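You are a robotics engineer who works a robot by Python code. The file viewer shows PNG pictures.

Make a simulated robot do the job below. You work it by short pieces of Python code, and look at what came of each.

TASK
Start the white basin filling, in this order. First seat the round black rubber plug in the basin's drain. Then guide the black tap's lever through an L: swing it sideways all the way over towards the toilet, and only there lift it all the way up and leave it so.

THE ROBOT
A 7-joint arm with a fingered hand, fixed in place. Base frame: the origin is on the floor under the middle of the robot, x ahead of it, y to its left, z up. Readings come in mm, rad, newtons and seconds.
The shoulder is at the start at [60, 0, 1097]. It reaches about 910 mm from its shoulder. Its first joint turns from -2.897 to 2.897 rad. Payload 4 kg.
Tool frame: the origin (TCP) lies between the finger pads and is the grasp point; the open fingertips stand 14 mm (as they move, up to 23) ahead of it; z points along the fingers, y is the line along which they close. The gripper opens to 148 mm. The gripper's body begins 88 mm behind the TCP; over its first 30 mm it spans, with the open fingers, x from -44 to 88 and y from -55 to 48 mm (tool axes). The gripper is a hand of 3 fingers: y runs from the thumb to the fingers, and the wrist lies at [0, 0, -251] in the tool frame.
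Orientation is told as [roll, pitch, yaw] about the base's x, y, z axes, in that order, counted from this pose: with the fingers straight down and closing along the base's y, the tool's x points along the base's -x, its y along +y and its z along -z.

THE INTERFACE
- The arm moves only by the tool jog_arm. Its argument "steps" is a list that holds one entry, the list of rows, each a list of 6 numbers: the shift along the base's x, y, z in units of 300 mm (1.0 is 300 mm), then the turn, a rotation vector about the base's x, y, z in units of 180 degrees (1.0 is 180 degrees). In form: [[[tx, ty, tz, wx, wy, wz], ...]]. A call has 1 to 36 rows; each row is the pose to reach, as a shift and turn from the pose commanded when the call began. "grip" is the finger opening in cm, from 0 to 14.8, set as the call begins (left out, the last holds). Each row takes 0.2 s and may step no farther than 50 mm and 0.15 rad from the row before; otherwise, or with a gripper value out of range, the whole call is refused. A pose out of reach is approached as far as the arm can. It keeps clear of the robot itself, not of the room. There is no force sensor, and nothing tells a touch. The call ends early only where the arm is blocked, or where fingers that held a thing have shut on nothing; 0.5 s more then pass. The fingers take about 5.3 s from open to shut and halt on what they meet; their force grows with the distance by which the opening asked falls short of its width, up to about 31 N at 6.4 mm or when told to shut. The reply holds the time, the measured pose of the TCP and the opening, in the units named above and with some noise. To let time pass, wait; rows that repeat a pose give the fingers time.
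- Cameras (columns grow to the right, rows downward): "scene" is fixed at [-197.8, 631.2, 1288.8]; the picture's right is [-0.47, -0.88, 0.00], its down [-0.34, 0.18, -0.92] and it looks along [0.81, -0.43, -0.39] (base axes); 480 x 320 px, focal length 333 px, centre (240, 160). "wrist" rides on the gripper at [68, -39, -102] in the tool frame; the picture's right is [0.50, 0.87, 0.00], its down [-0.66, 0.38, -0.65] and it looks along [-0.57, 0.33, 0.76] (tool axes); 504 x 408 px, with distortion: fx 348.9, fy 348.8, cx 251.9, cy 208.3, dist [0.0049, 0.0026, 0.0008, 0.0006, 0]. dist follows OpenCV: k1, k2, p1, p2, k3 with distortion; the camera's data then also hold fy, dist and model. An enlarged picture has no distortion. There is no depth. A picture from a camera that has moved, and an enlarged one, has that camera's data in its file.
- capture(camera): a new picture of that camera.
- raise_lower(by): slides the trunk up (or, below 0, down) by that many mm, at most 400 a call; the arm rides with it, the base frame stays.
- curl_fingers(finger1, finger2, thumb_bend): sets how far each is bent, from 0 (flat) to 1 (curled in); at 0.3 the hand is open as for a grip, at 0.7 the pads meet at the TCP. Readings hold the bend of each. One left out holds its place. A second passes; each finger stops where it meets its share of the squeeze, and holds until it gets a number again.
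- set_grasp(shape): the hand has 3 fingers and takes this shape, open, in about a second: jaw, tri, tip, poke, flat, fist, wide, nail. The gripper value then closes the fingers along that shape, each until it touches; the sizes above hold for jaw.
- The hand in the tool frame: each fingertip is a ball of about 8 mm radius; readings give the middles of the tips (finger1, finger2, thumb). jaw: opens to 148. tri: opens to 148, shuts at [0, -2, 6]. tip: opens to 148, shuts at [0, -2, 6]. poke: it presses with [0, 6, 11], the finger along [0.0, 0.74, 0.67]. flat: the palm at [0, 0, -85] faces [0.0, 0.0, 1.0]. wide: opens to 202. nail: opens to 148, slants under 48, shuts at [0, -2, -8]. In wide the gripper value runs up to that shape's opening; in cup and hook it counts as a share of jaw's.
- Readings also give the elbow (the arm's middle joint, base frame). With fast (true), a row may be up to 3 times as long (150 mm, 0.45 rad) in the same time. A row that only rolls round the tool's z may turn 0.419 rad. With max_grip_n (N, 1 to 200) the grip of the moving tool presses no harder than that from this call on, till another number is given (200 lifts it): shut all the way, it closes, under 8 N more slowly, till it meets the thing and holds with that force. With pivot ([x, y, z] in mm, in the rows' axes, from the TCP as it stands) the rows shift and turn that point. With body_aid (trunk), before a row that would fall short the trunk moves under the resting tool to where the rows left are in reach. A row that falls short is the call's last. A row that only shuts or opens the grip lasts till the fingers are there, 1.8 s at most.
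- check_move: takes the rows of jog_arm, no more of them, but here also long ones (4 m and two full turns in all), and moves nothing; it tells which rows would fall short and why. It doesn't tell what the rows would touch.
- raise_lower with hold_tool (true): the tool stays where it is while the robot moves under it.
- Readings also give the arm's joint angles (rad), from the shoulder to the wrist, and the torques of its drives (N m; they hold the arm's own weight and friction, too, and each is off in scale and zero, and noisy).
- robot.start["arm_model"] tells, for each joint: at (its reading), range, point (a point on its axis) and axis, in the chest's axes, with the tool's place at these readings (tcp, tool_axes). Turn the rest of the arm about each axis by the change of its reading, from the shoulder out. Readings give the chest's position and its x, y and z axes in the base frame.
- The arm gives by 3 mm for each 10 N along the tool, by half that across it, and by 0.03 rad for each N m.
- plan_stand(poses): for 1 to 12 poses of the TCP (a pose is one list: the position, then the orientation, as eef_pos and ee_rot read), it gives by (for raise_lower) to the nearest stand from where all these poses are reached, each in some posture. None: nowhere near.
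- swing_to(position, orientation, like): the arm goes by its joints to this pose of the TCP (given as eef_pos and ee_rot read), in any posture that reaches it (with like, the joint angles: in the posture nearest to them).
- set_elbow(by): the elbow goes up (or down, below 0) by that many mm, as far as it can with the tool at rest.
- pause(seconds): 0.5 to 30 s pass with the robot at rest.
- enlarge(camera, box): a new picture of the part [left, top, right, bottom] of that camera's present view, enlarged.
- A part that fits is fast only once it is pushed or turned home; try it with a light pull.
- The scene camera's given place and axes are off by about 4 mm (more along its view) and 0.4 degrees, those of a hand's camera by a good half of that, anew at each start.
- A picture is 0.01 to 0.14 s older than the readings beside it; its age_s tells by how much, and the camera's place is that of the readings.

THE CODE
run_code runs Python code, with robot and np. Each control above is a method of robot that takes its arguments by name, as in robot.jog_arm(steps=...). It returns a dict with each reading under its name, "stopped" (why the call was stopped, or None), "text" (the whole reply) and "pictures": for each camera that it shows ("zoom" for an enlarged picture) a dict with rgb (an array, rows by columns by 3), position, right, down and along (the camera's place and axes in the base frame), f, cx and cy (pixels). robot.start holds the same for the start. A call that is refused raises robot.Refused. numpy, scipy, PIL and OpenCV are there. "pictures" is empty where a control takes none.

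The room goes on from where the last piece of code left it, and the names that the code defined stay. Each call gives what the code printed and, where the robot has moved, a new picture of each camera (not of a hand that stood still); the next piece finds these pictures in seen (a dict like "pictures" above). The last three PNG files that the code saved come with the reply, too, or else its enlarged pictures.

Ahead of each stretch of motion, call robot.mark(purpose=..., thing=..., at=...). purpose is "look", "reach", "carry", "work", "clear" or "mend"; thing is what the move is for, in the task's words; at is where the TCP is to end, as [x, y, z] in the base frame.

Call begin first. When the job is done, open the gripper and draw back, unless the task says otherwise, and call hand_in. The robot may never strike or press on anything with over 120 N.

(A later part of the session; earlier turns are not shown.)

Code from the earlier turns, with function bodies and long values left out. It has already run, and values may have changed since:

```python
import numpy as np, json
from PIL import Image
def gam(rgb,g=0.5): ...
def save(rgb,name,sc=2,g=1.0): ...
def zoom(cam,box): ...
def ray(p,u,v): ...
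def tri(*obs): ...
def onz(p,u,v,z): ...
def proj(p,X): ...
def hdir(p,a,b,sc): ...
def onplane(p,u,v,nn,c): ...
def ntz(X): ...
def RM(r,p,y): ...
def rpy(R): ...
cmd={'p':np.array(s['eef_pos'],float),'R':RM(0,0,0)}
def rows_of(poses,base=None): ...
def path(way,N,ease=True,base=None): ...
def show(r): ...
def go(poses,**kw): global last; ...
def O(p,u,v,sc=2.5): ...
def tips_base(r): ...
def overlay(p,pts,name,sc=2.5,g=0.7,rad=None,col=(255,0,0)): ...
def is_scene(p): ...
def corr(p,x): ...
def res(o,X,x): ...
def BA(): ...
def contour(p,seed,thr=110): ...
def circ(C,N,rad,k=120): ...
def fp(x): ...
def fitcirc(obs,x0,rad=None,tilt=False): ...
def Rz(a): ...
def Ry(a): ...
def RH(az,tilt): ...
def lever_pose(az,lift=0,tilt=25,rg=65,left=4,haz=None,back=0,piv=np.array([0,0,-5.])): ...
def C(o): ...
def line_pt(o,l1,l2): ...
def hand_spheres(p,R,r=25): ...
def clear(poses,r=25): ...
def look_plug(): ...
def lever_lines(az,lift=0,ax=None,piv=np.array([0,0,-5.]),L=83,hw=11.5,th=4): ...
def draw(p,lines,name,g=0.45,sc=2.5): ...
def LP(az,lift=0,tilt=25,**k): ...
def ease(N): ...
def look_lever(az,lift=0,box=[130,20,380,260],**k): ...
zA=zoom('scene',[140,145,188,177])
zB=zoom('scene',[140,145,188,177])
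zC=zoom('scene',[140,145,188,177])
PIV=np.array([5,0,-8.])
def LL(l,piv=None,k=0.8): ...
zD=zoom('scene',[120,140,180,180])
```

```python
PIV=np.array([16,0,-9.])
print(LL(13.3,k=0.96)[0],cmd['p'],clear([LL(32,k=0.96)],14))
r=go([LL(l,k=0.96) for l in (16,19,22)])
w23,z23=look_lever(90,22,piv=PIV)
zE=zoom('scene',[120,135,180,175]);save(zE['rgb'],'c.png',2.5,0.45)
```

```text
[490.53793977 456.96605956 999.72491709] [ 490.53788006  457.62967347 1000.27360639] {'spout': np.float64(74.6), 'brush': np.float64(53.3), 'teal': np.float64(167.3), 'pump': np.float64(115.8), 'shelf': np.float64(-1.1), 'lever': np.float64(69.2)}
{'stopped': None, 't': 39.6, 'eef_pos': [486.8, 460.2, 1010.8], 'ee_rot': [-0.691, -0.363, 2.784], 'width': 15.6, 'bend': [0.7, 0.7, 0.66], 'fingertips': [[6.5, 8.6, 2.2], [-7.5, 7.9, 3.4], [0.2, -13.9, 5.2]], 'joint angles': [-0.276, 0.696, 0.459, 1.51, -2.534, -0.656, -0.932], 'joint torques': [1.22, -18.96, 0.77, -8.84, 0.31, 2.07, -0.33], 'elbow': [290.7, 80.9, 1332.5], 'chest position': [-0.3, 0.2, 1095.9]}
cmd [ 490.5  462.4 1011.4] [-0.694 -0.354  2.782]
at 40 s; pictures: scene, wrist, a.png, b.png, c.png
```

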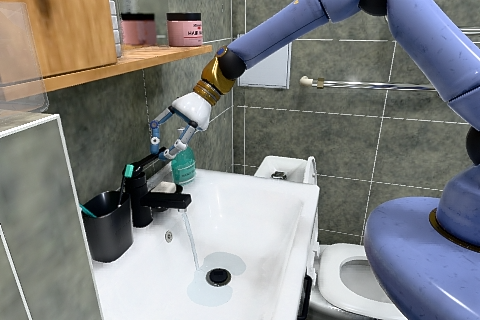

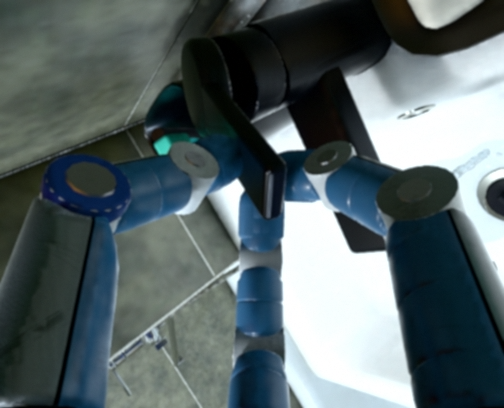

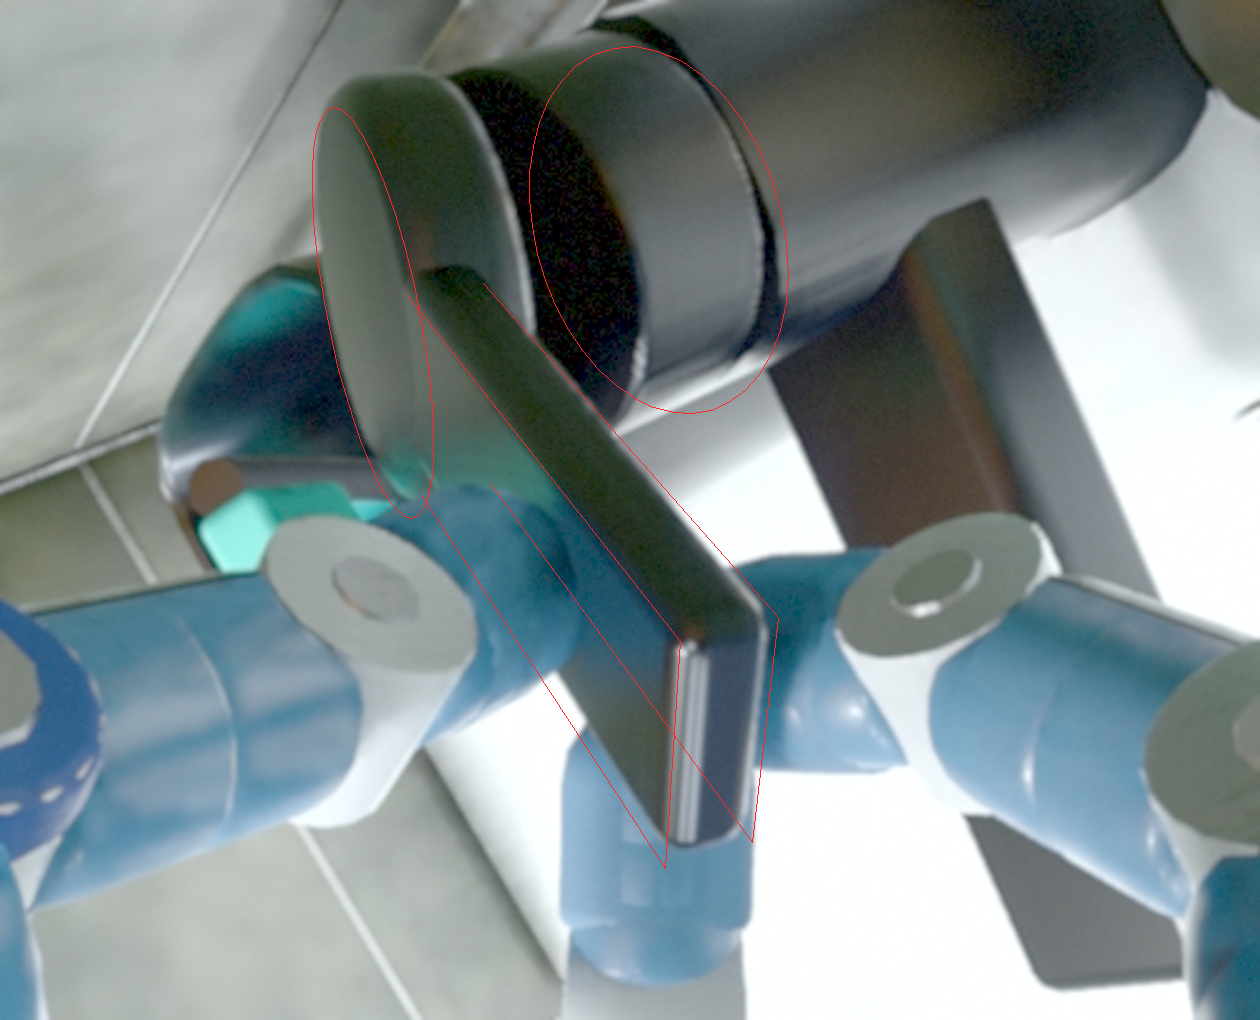

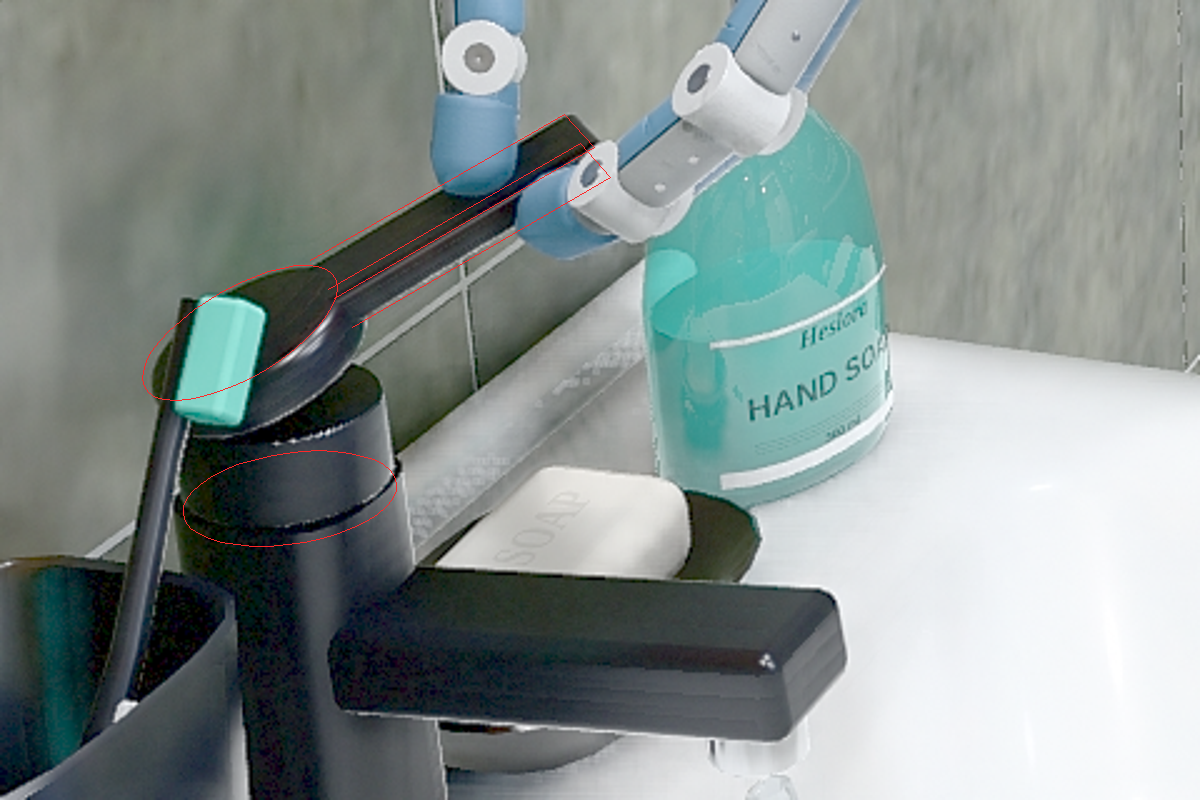

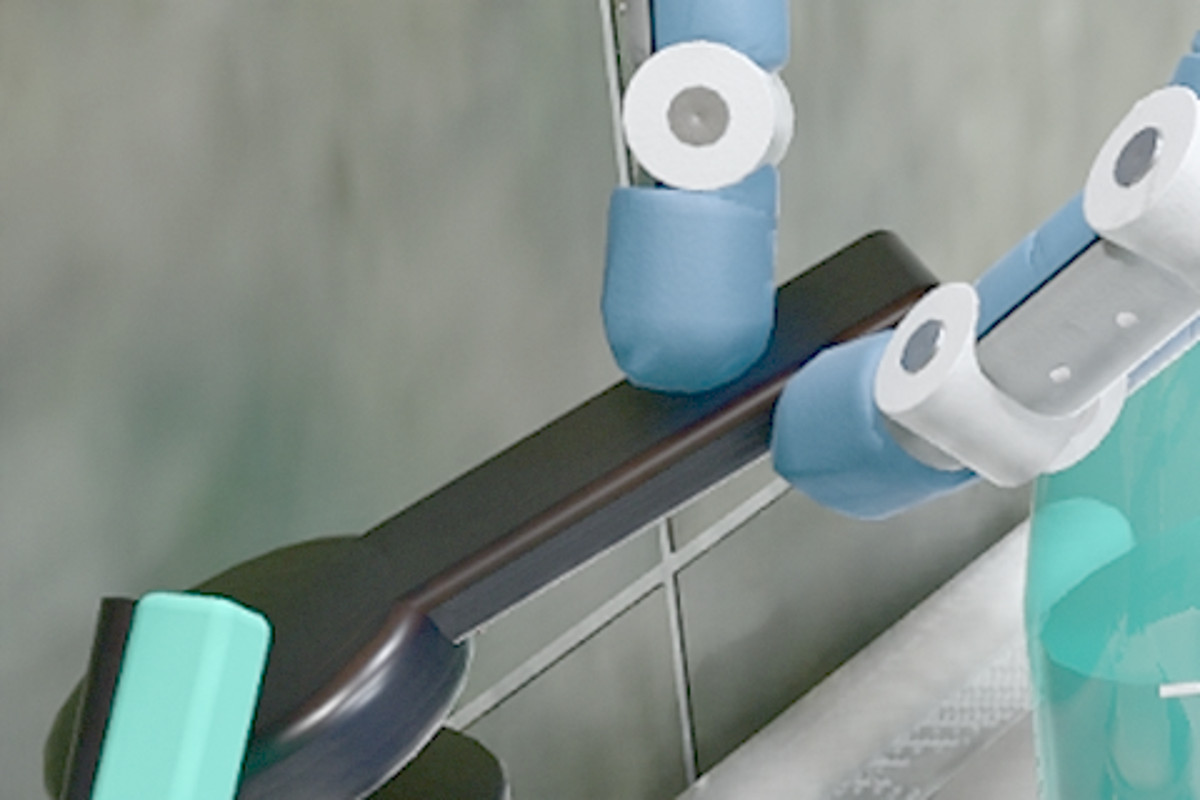

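```python
PIV=np.array([15,0,-6.5])
def LL2(l):
    p,R_=LP(90,l,46.1,haz=92,piv=PIV);return p+[2.0,0,0],R_
print(LL2(22)[0],LL2(27)[0],clear([LL2(27)],14),clear([LL2(33)],14))
r=go([LL2(l) for l in (24,26,27)])
w24,z24=look_lever(90,25,piv=PIV)
zF=zoom('scene',[120,135,180,175]);save(zF['rgb'],'c.png',2.5,0.45)
```

```text
[ 490.12099687  461.42252121 1011.22337149] [ 490.12099687  464.7965257  1017.25954745] {'spout': np.float64(68.6), 'brush': np.float64(57.2), 'teal': np.float64(168.9), 'pump': np.float64(93.9), 'shelf': np.float64(30.8), 'lever': np.float64(68.4)} {'spout': np.float64(73.7), 'brush': np.float64(54.1), 'teal': np.float64(168.1), 'pump': np.float64(100.9), 'shelf': np.float64(24.5), 'lever': np.float64(69.9)}
{'stopped': None, 't': 40.7, 'eef_pos': [486.5, 463.3, 1016.4], 'ee_rot': [-0.688, -0.36, 2.781], 'width': 15.8, 'bend': [0.71, 0.7, 0.66], 'fingertips': [[6.4, 7.5, 1.8], [-8.3, 7.5, 3.1], [0.2, -13.9, 5.2]], 'joint angles': [-0.323, 0.681, 0.398, 1.497, -2.491, -0.681, -0.946], 'joint torques': [1.22, -19.39, 1.08, -8.63, 0.56, 1.94, -0.39], 'elbow': [284.1, 90.2, 1338.3], 'chest position': [-0.1, 0.3, 1096.3]}
cmd [ 490.1  464.8 1017.3] [-0.695 -0.354  2.782]
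at 41 s; pictures: scene, wrist, a.png, b.png, c.png
```

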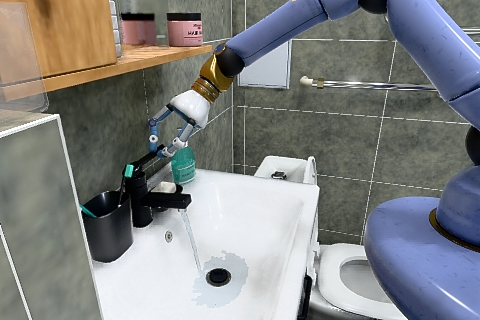

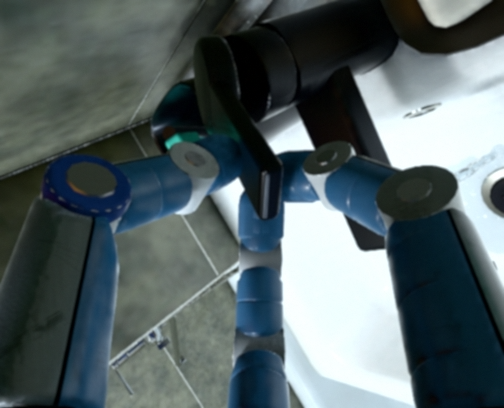

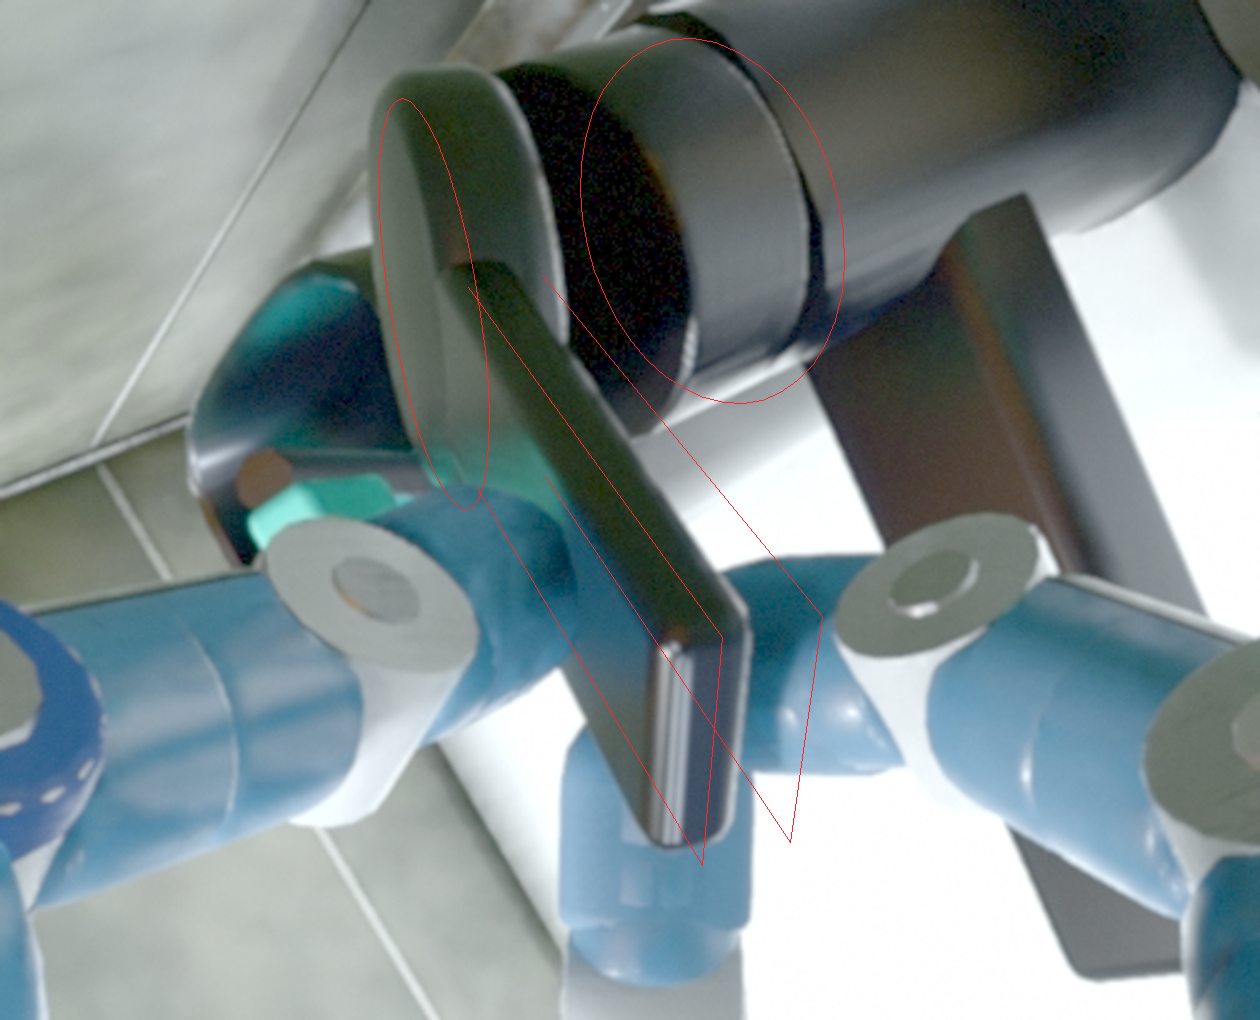

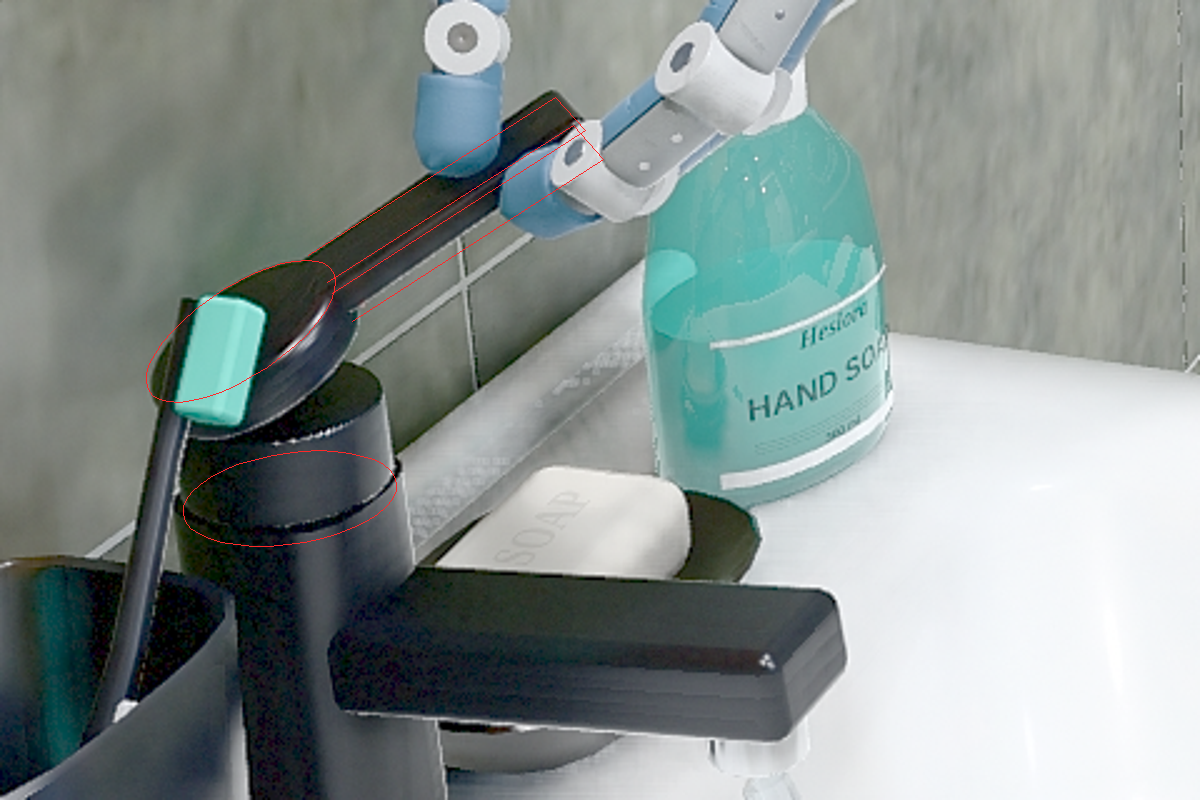

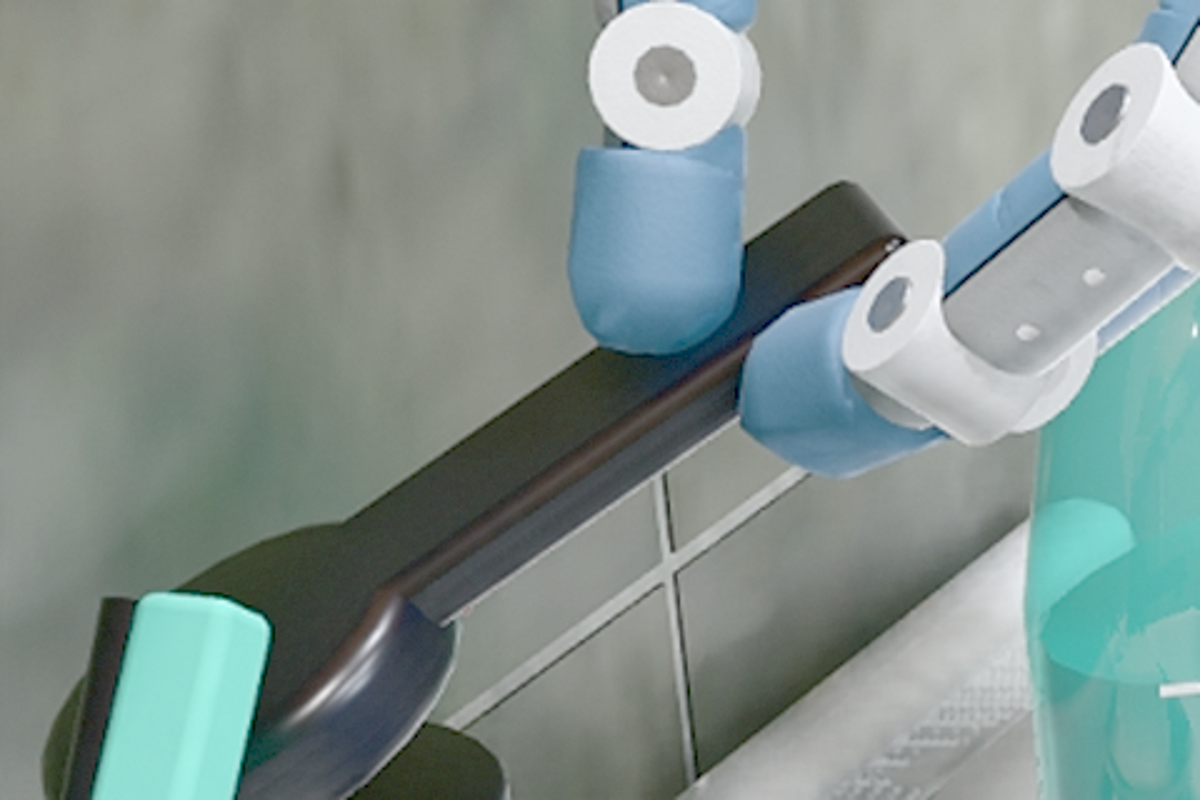

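```python
r=go([LL2(l) for l in (29,30.5,31.5)])
w25,z25=look_lever(90,30,piv=PIV)
zG=zoom('scene',[120,135,180,175]);save(zG['rgb'],'c.png',2.5,0.45)
```

```text
{'stopped': None, 't': 41.8, 'eef_pos': [488.1, 466.7, 1019.1], 'ee_rot': [-0.684, -0.355, 2.783], 'width': 15.4, 'bend': [0.69, 0.69, 0.67], 'fingertips': [[6.7, 10.4, 3.6], [-7.7, 9.1, 3.0], [0.6, -11.6, 4.1]], 'joint angles': [-0.335, 0.677, 0.386, 1.485, -2.499, -0.689, -0.93], 'joint torques': [-0.6, -22.75, 3.32, -11.49, 1.53, 2.34, -0.45], 'elbow': [280.3, 90.1, 1338.5], 'chest position': [0.2, -0.2, 1096.6]}
cmd [ 490.1  468.3 1022.4] [-0.695 -0.354  2.782]
at 42 s; pictures: scene, wrist, a.png, b.png, c.png
```

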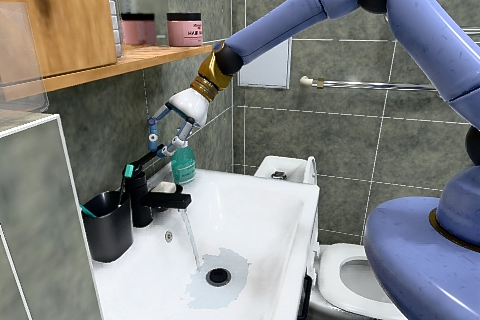

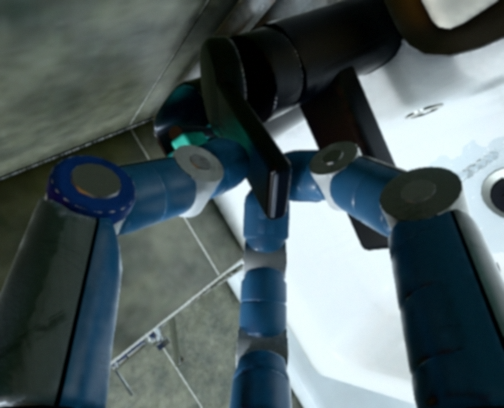

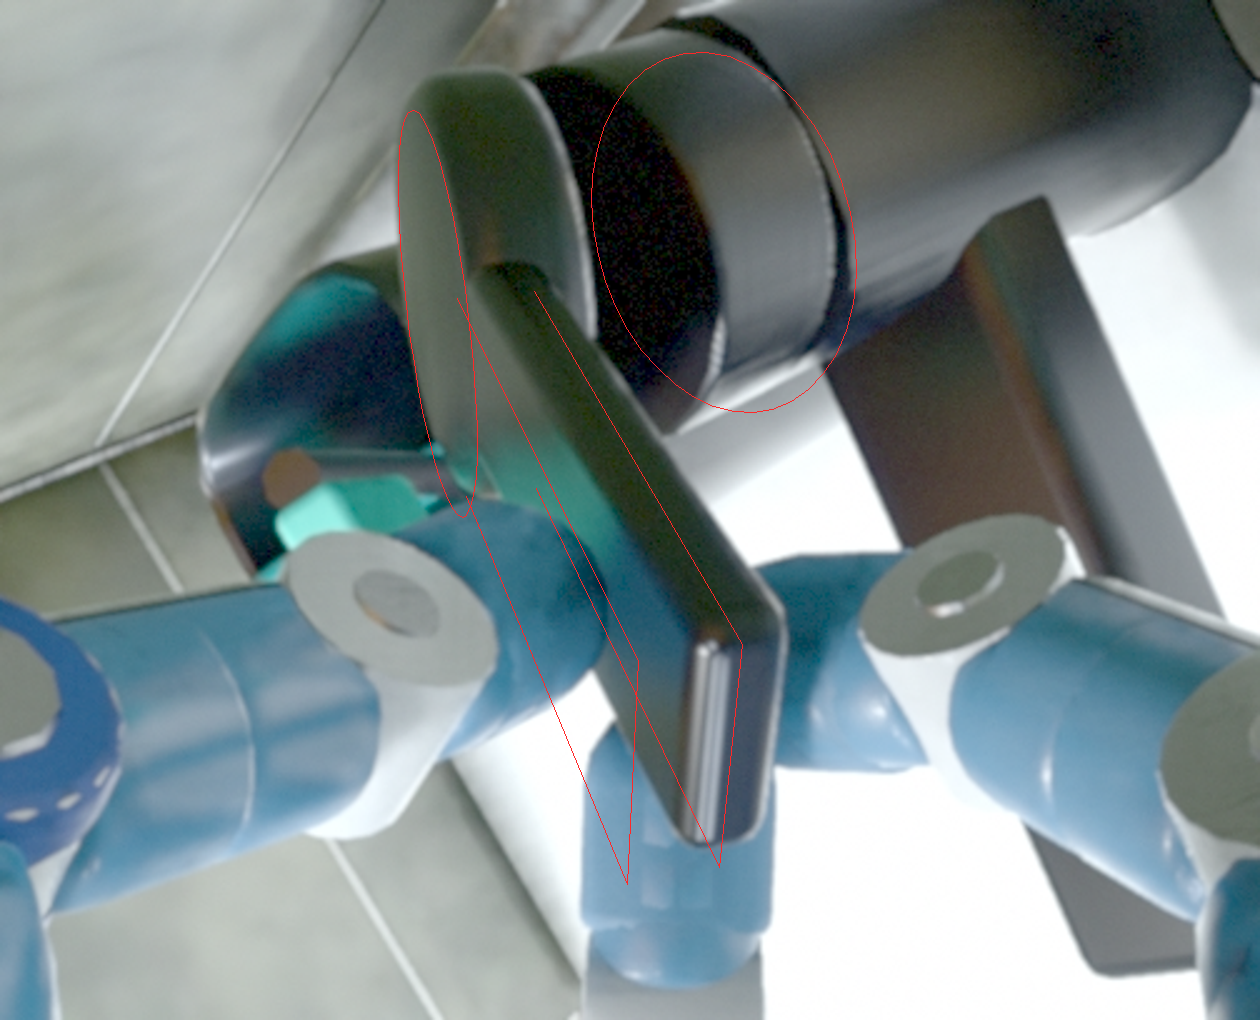

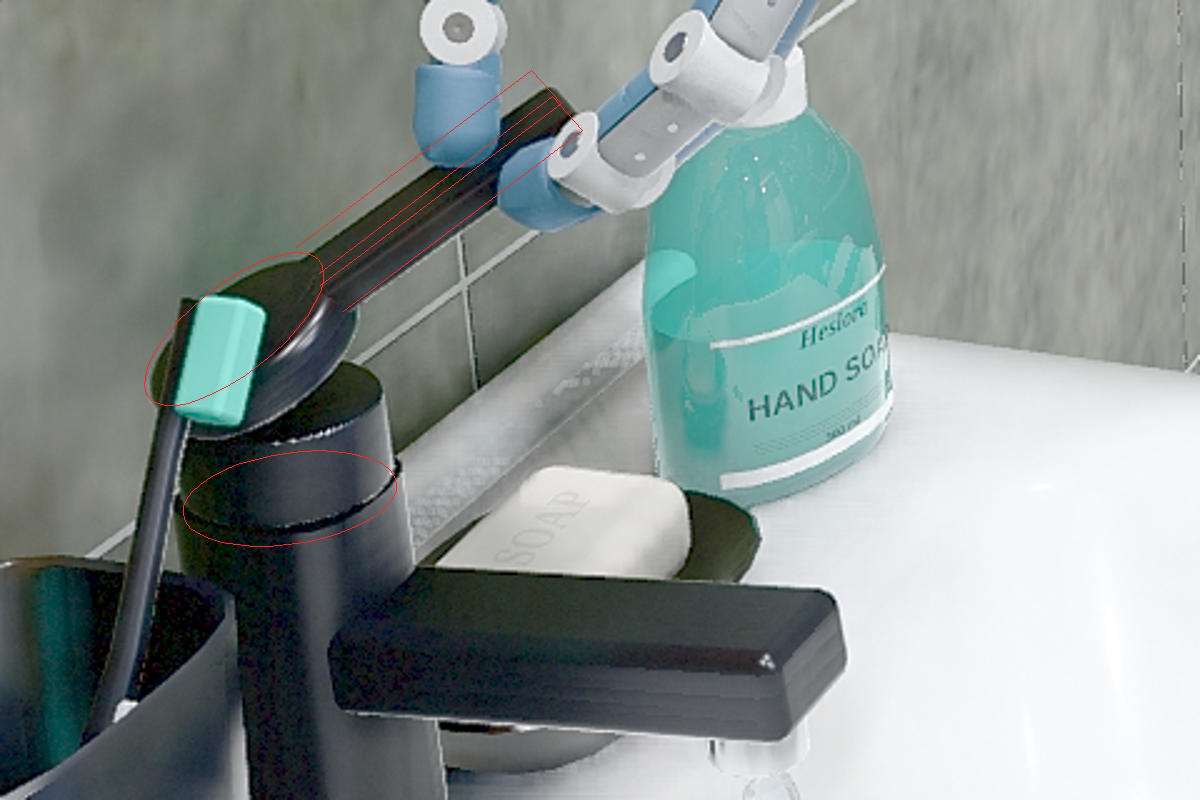

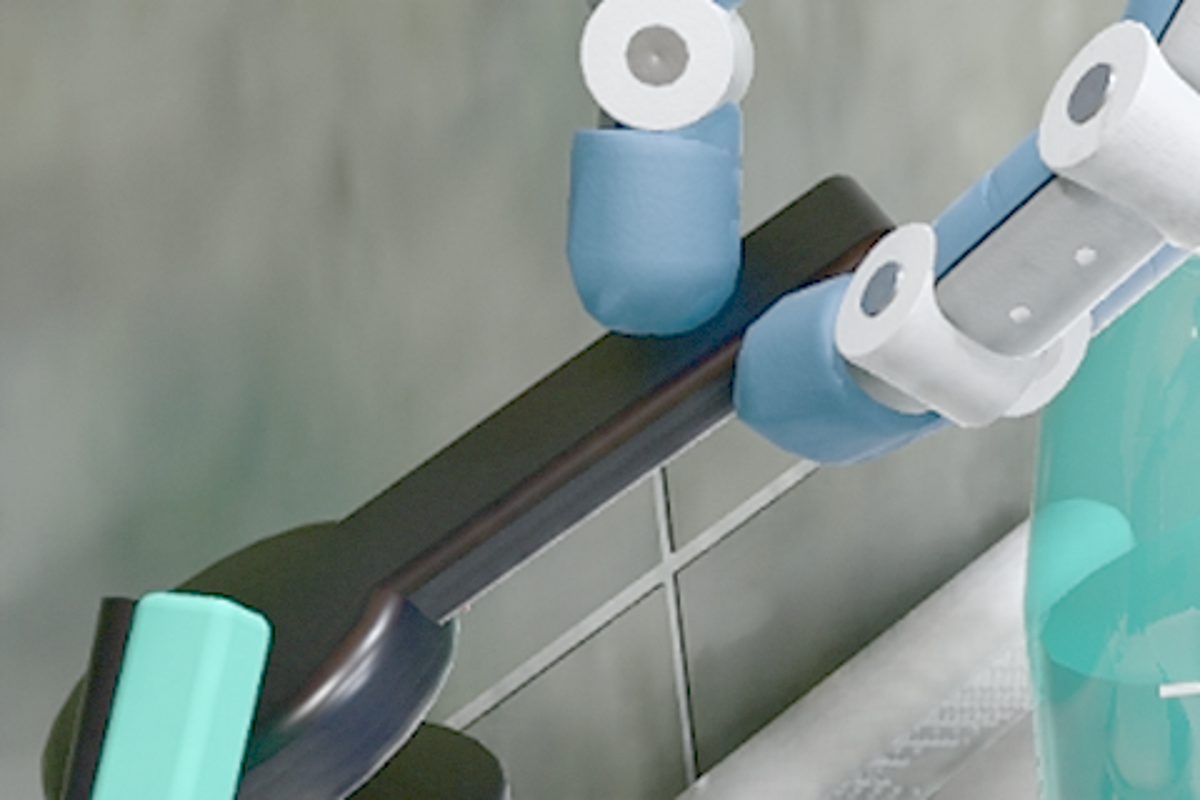

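```python
pE,RE=LL2(27.5);dout=np.array([0,-np.cos(np.radians(26)),np.sin(np.radians(26))])
end=np.array([470,335,1062.])
robot.mark(purpose='clear',thing="black tap's lever",at=list(end))
pp=[LL2(30),LL2(29),LL2(28),(pE,RE)]+path([(pE+42*dout,RE),(end,RE)],9,base={'p':pE,'R':RE})
print(clear(pp,27))
r=go(pp,grip=4.0)
zH=zoom('scene',[120,135,180,175]);save(zH['rgb'],'a.png',2.5,0.45)
zI=zoom('scene',[198,264,238,290.7]);save(zI['rgb'],'b.png',2.5,0.5)
zJ=zoom('scene',[60,110,330,320]);save(zJ['rgb'],'c.png',2.5,0.8)
```

```text
{'spout': np.float64(67.1), 'brush': np.float64(54.5), 'teal': np.float64(163.9), 'pump': np.float64(94.5), 'shelf': np.float64(27.6), 'lever': np.float64(61.4)}
{'stopped': None, 't': 44.8, 'eef_pos': [470.9, 335.2, 1061.7], 'ee_rot': [-0.696, -0.352, 2.785], 'width': 40.1, 'bend': [0.59, 0.59, 0.59], 'fingertips': [[24.2, 14.7, 6.0], [-23.5, 14.0, 6.0], [-0.3, -27.1, 5.8]], 'joint angles': [-0.035, 0.407, 0.419, 1.789, -2.365, -0.831, -1.182], 'joint torques': [-1.03, -14.0, 1.31, -6.34, 0.32, -0.08, -0.38], 'elbow': [224.0, 21.2, 1391.6], 'chest position': [0.5, 0.2, 1096.6]}
cmd [ 470.  335. 1062.] [-0.695 -0.354  2.782]
at 45 s; pictures: scene, wrist, a.png, b.png, c.png
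```

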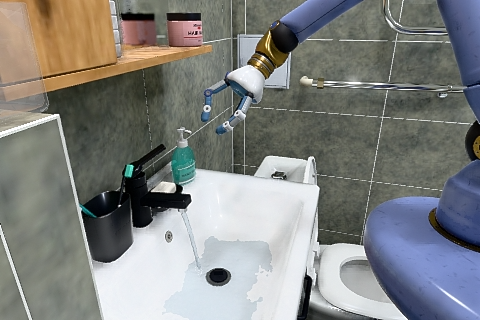

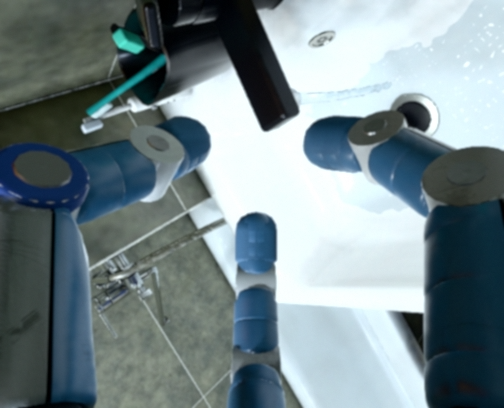

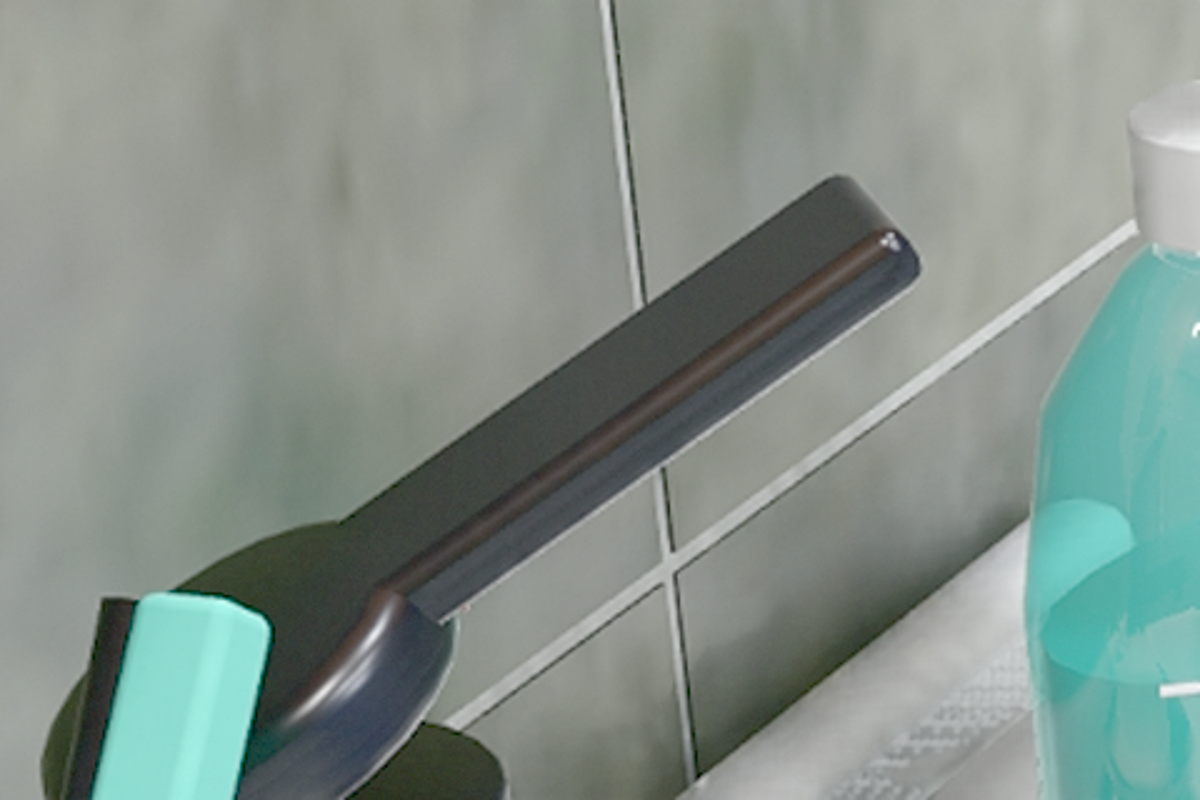

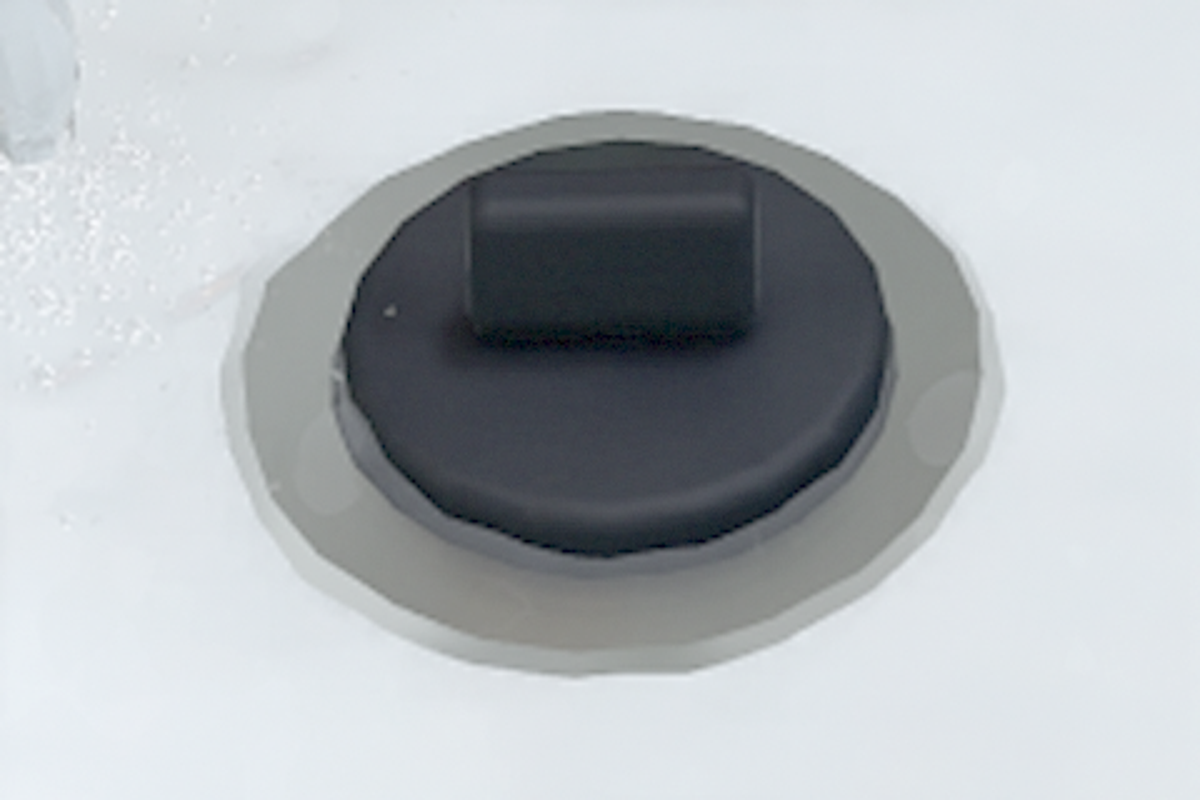

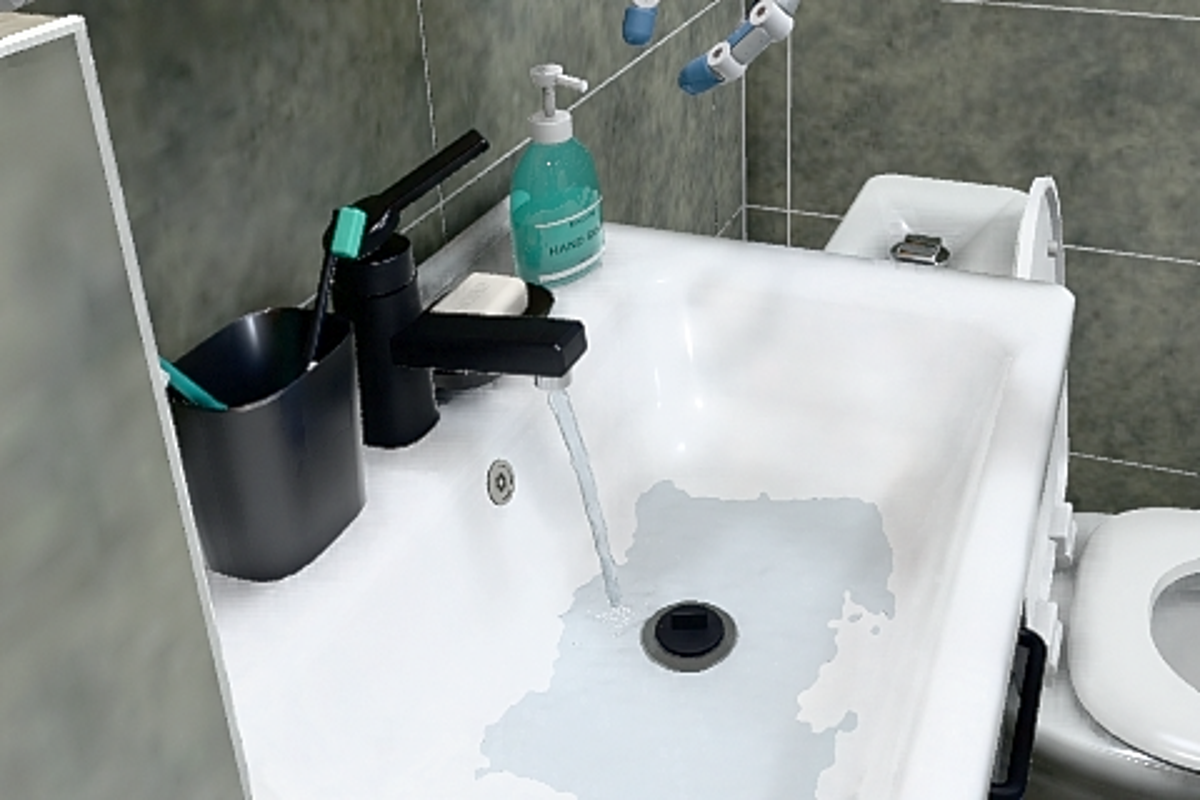

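Request:
hand_in()

```text
Handed in.
```

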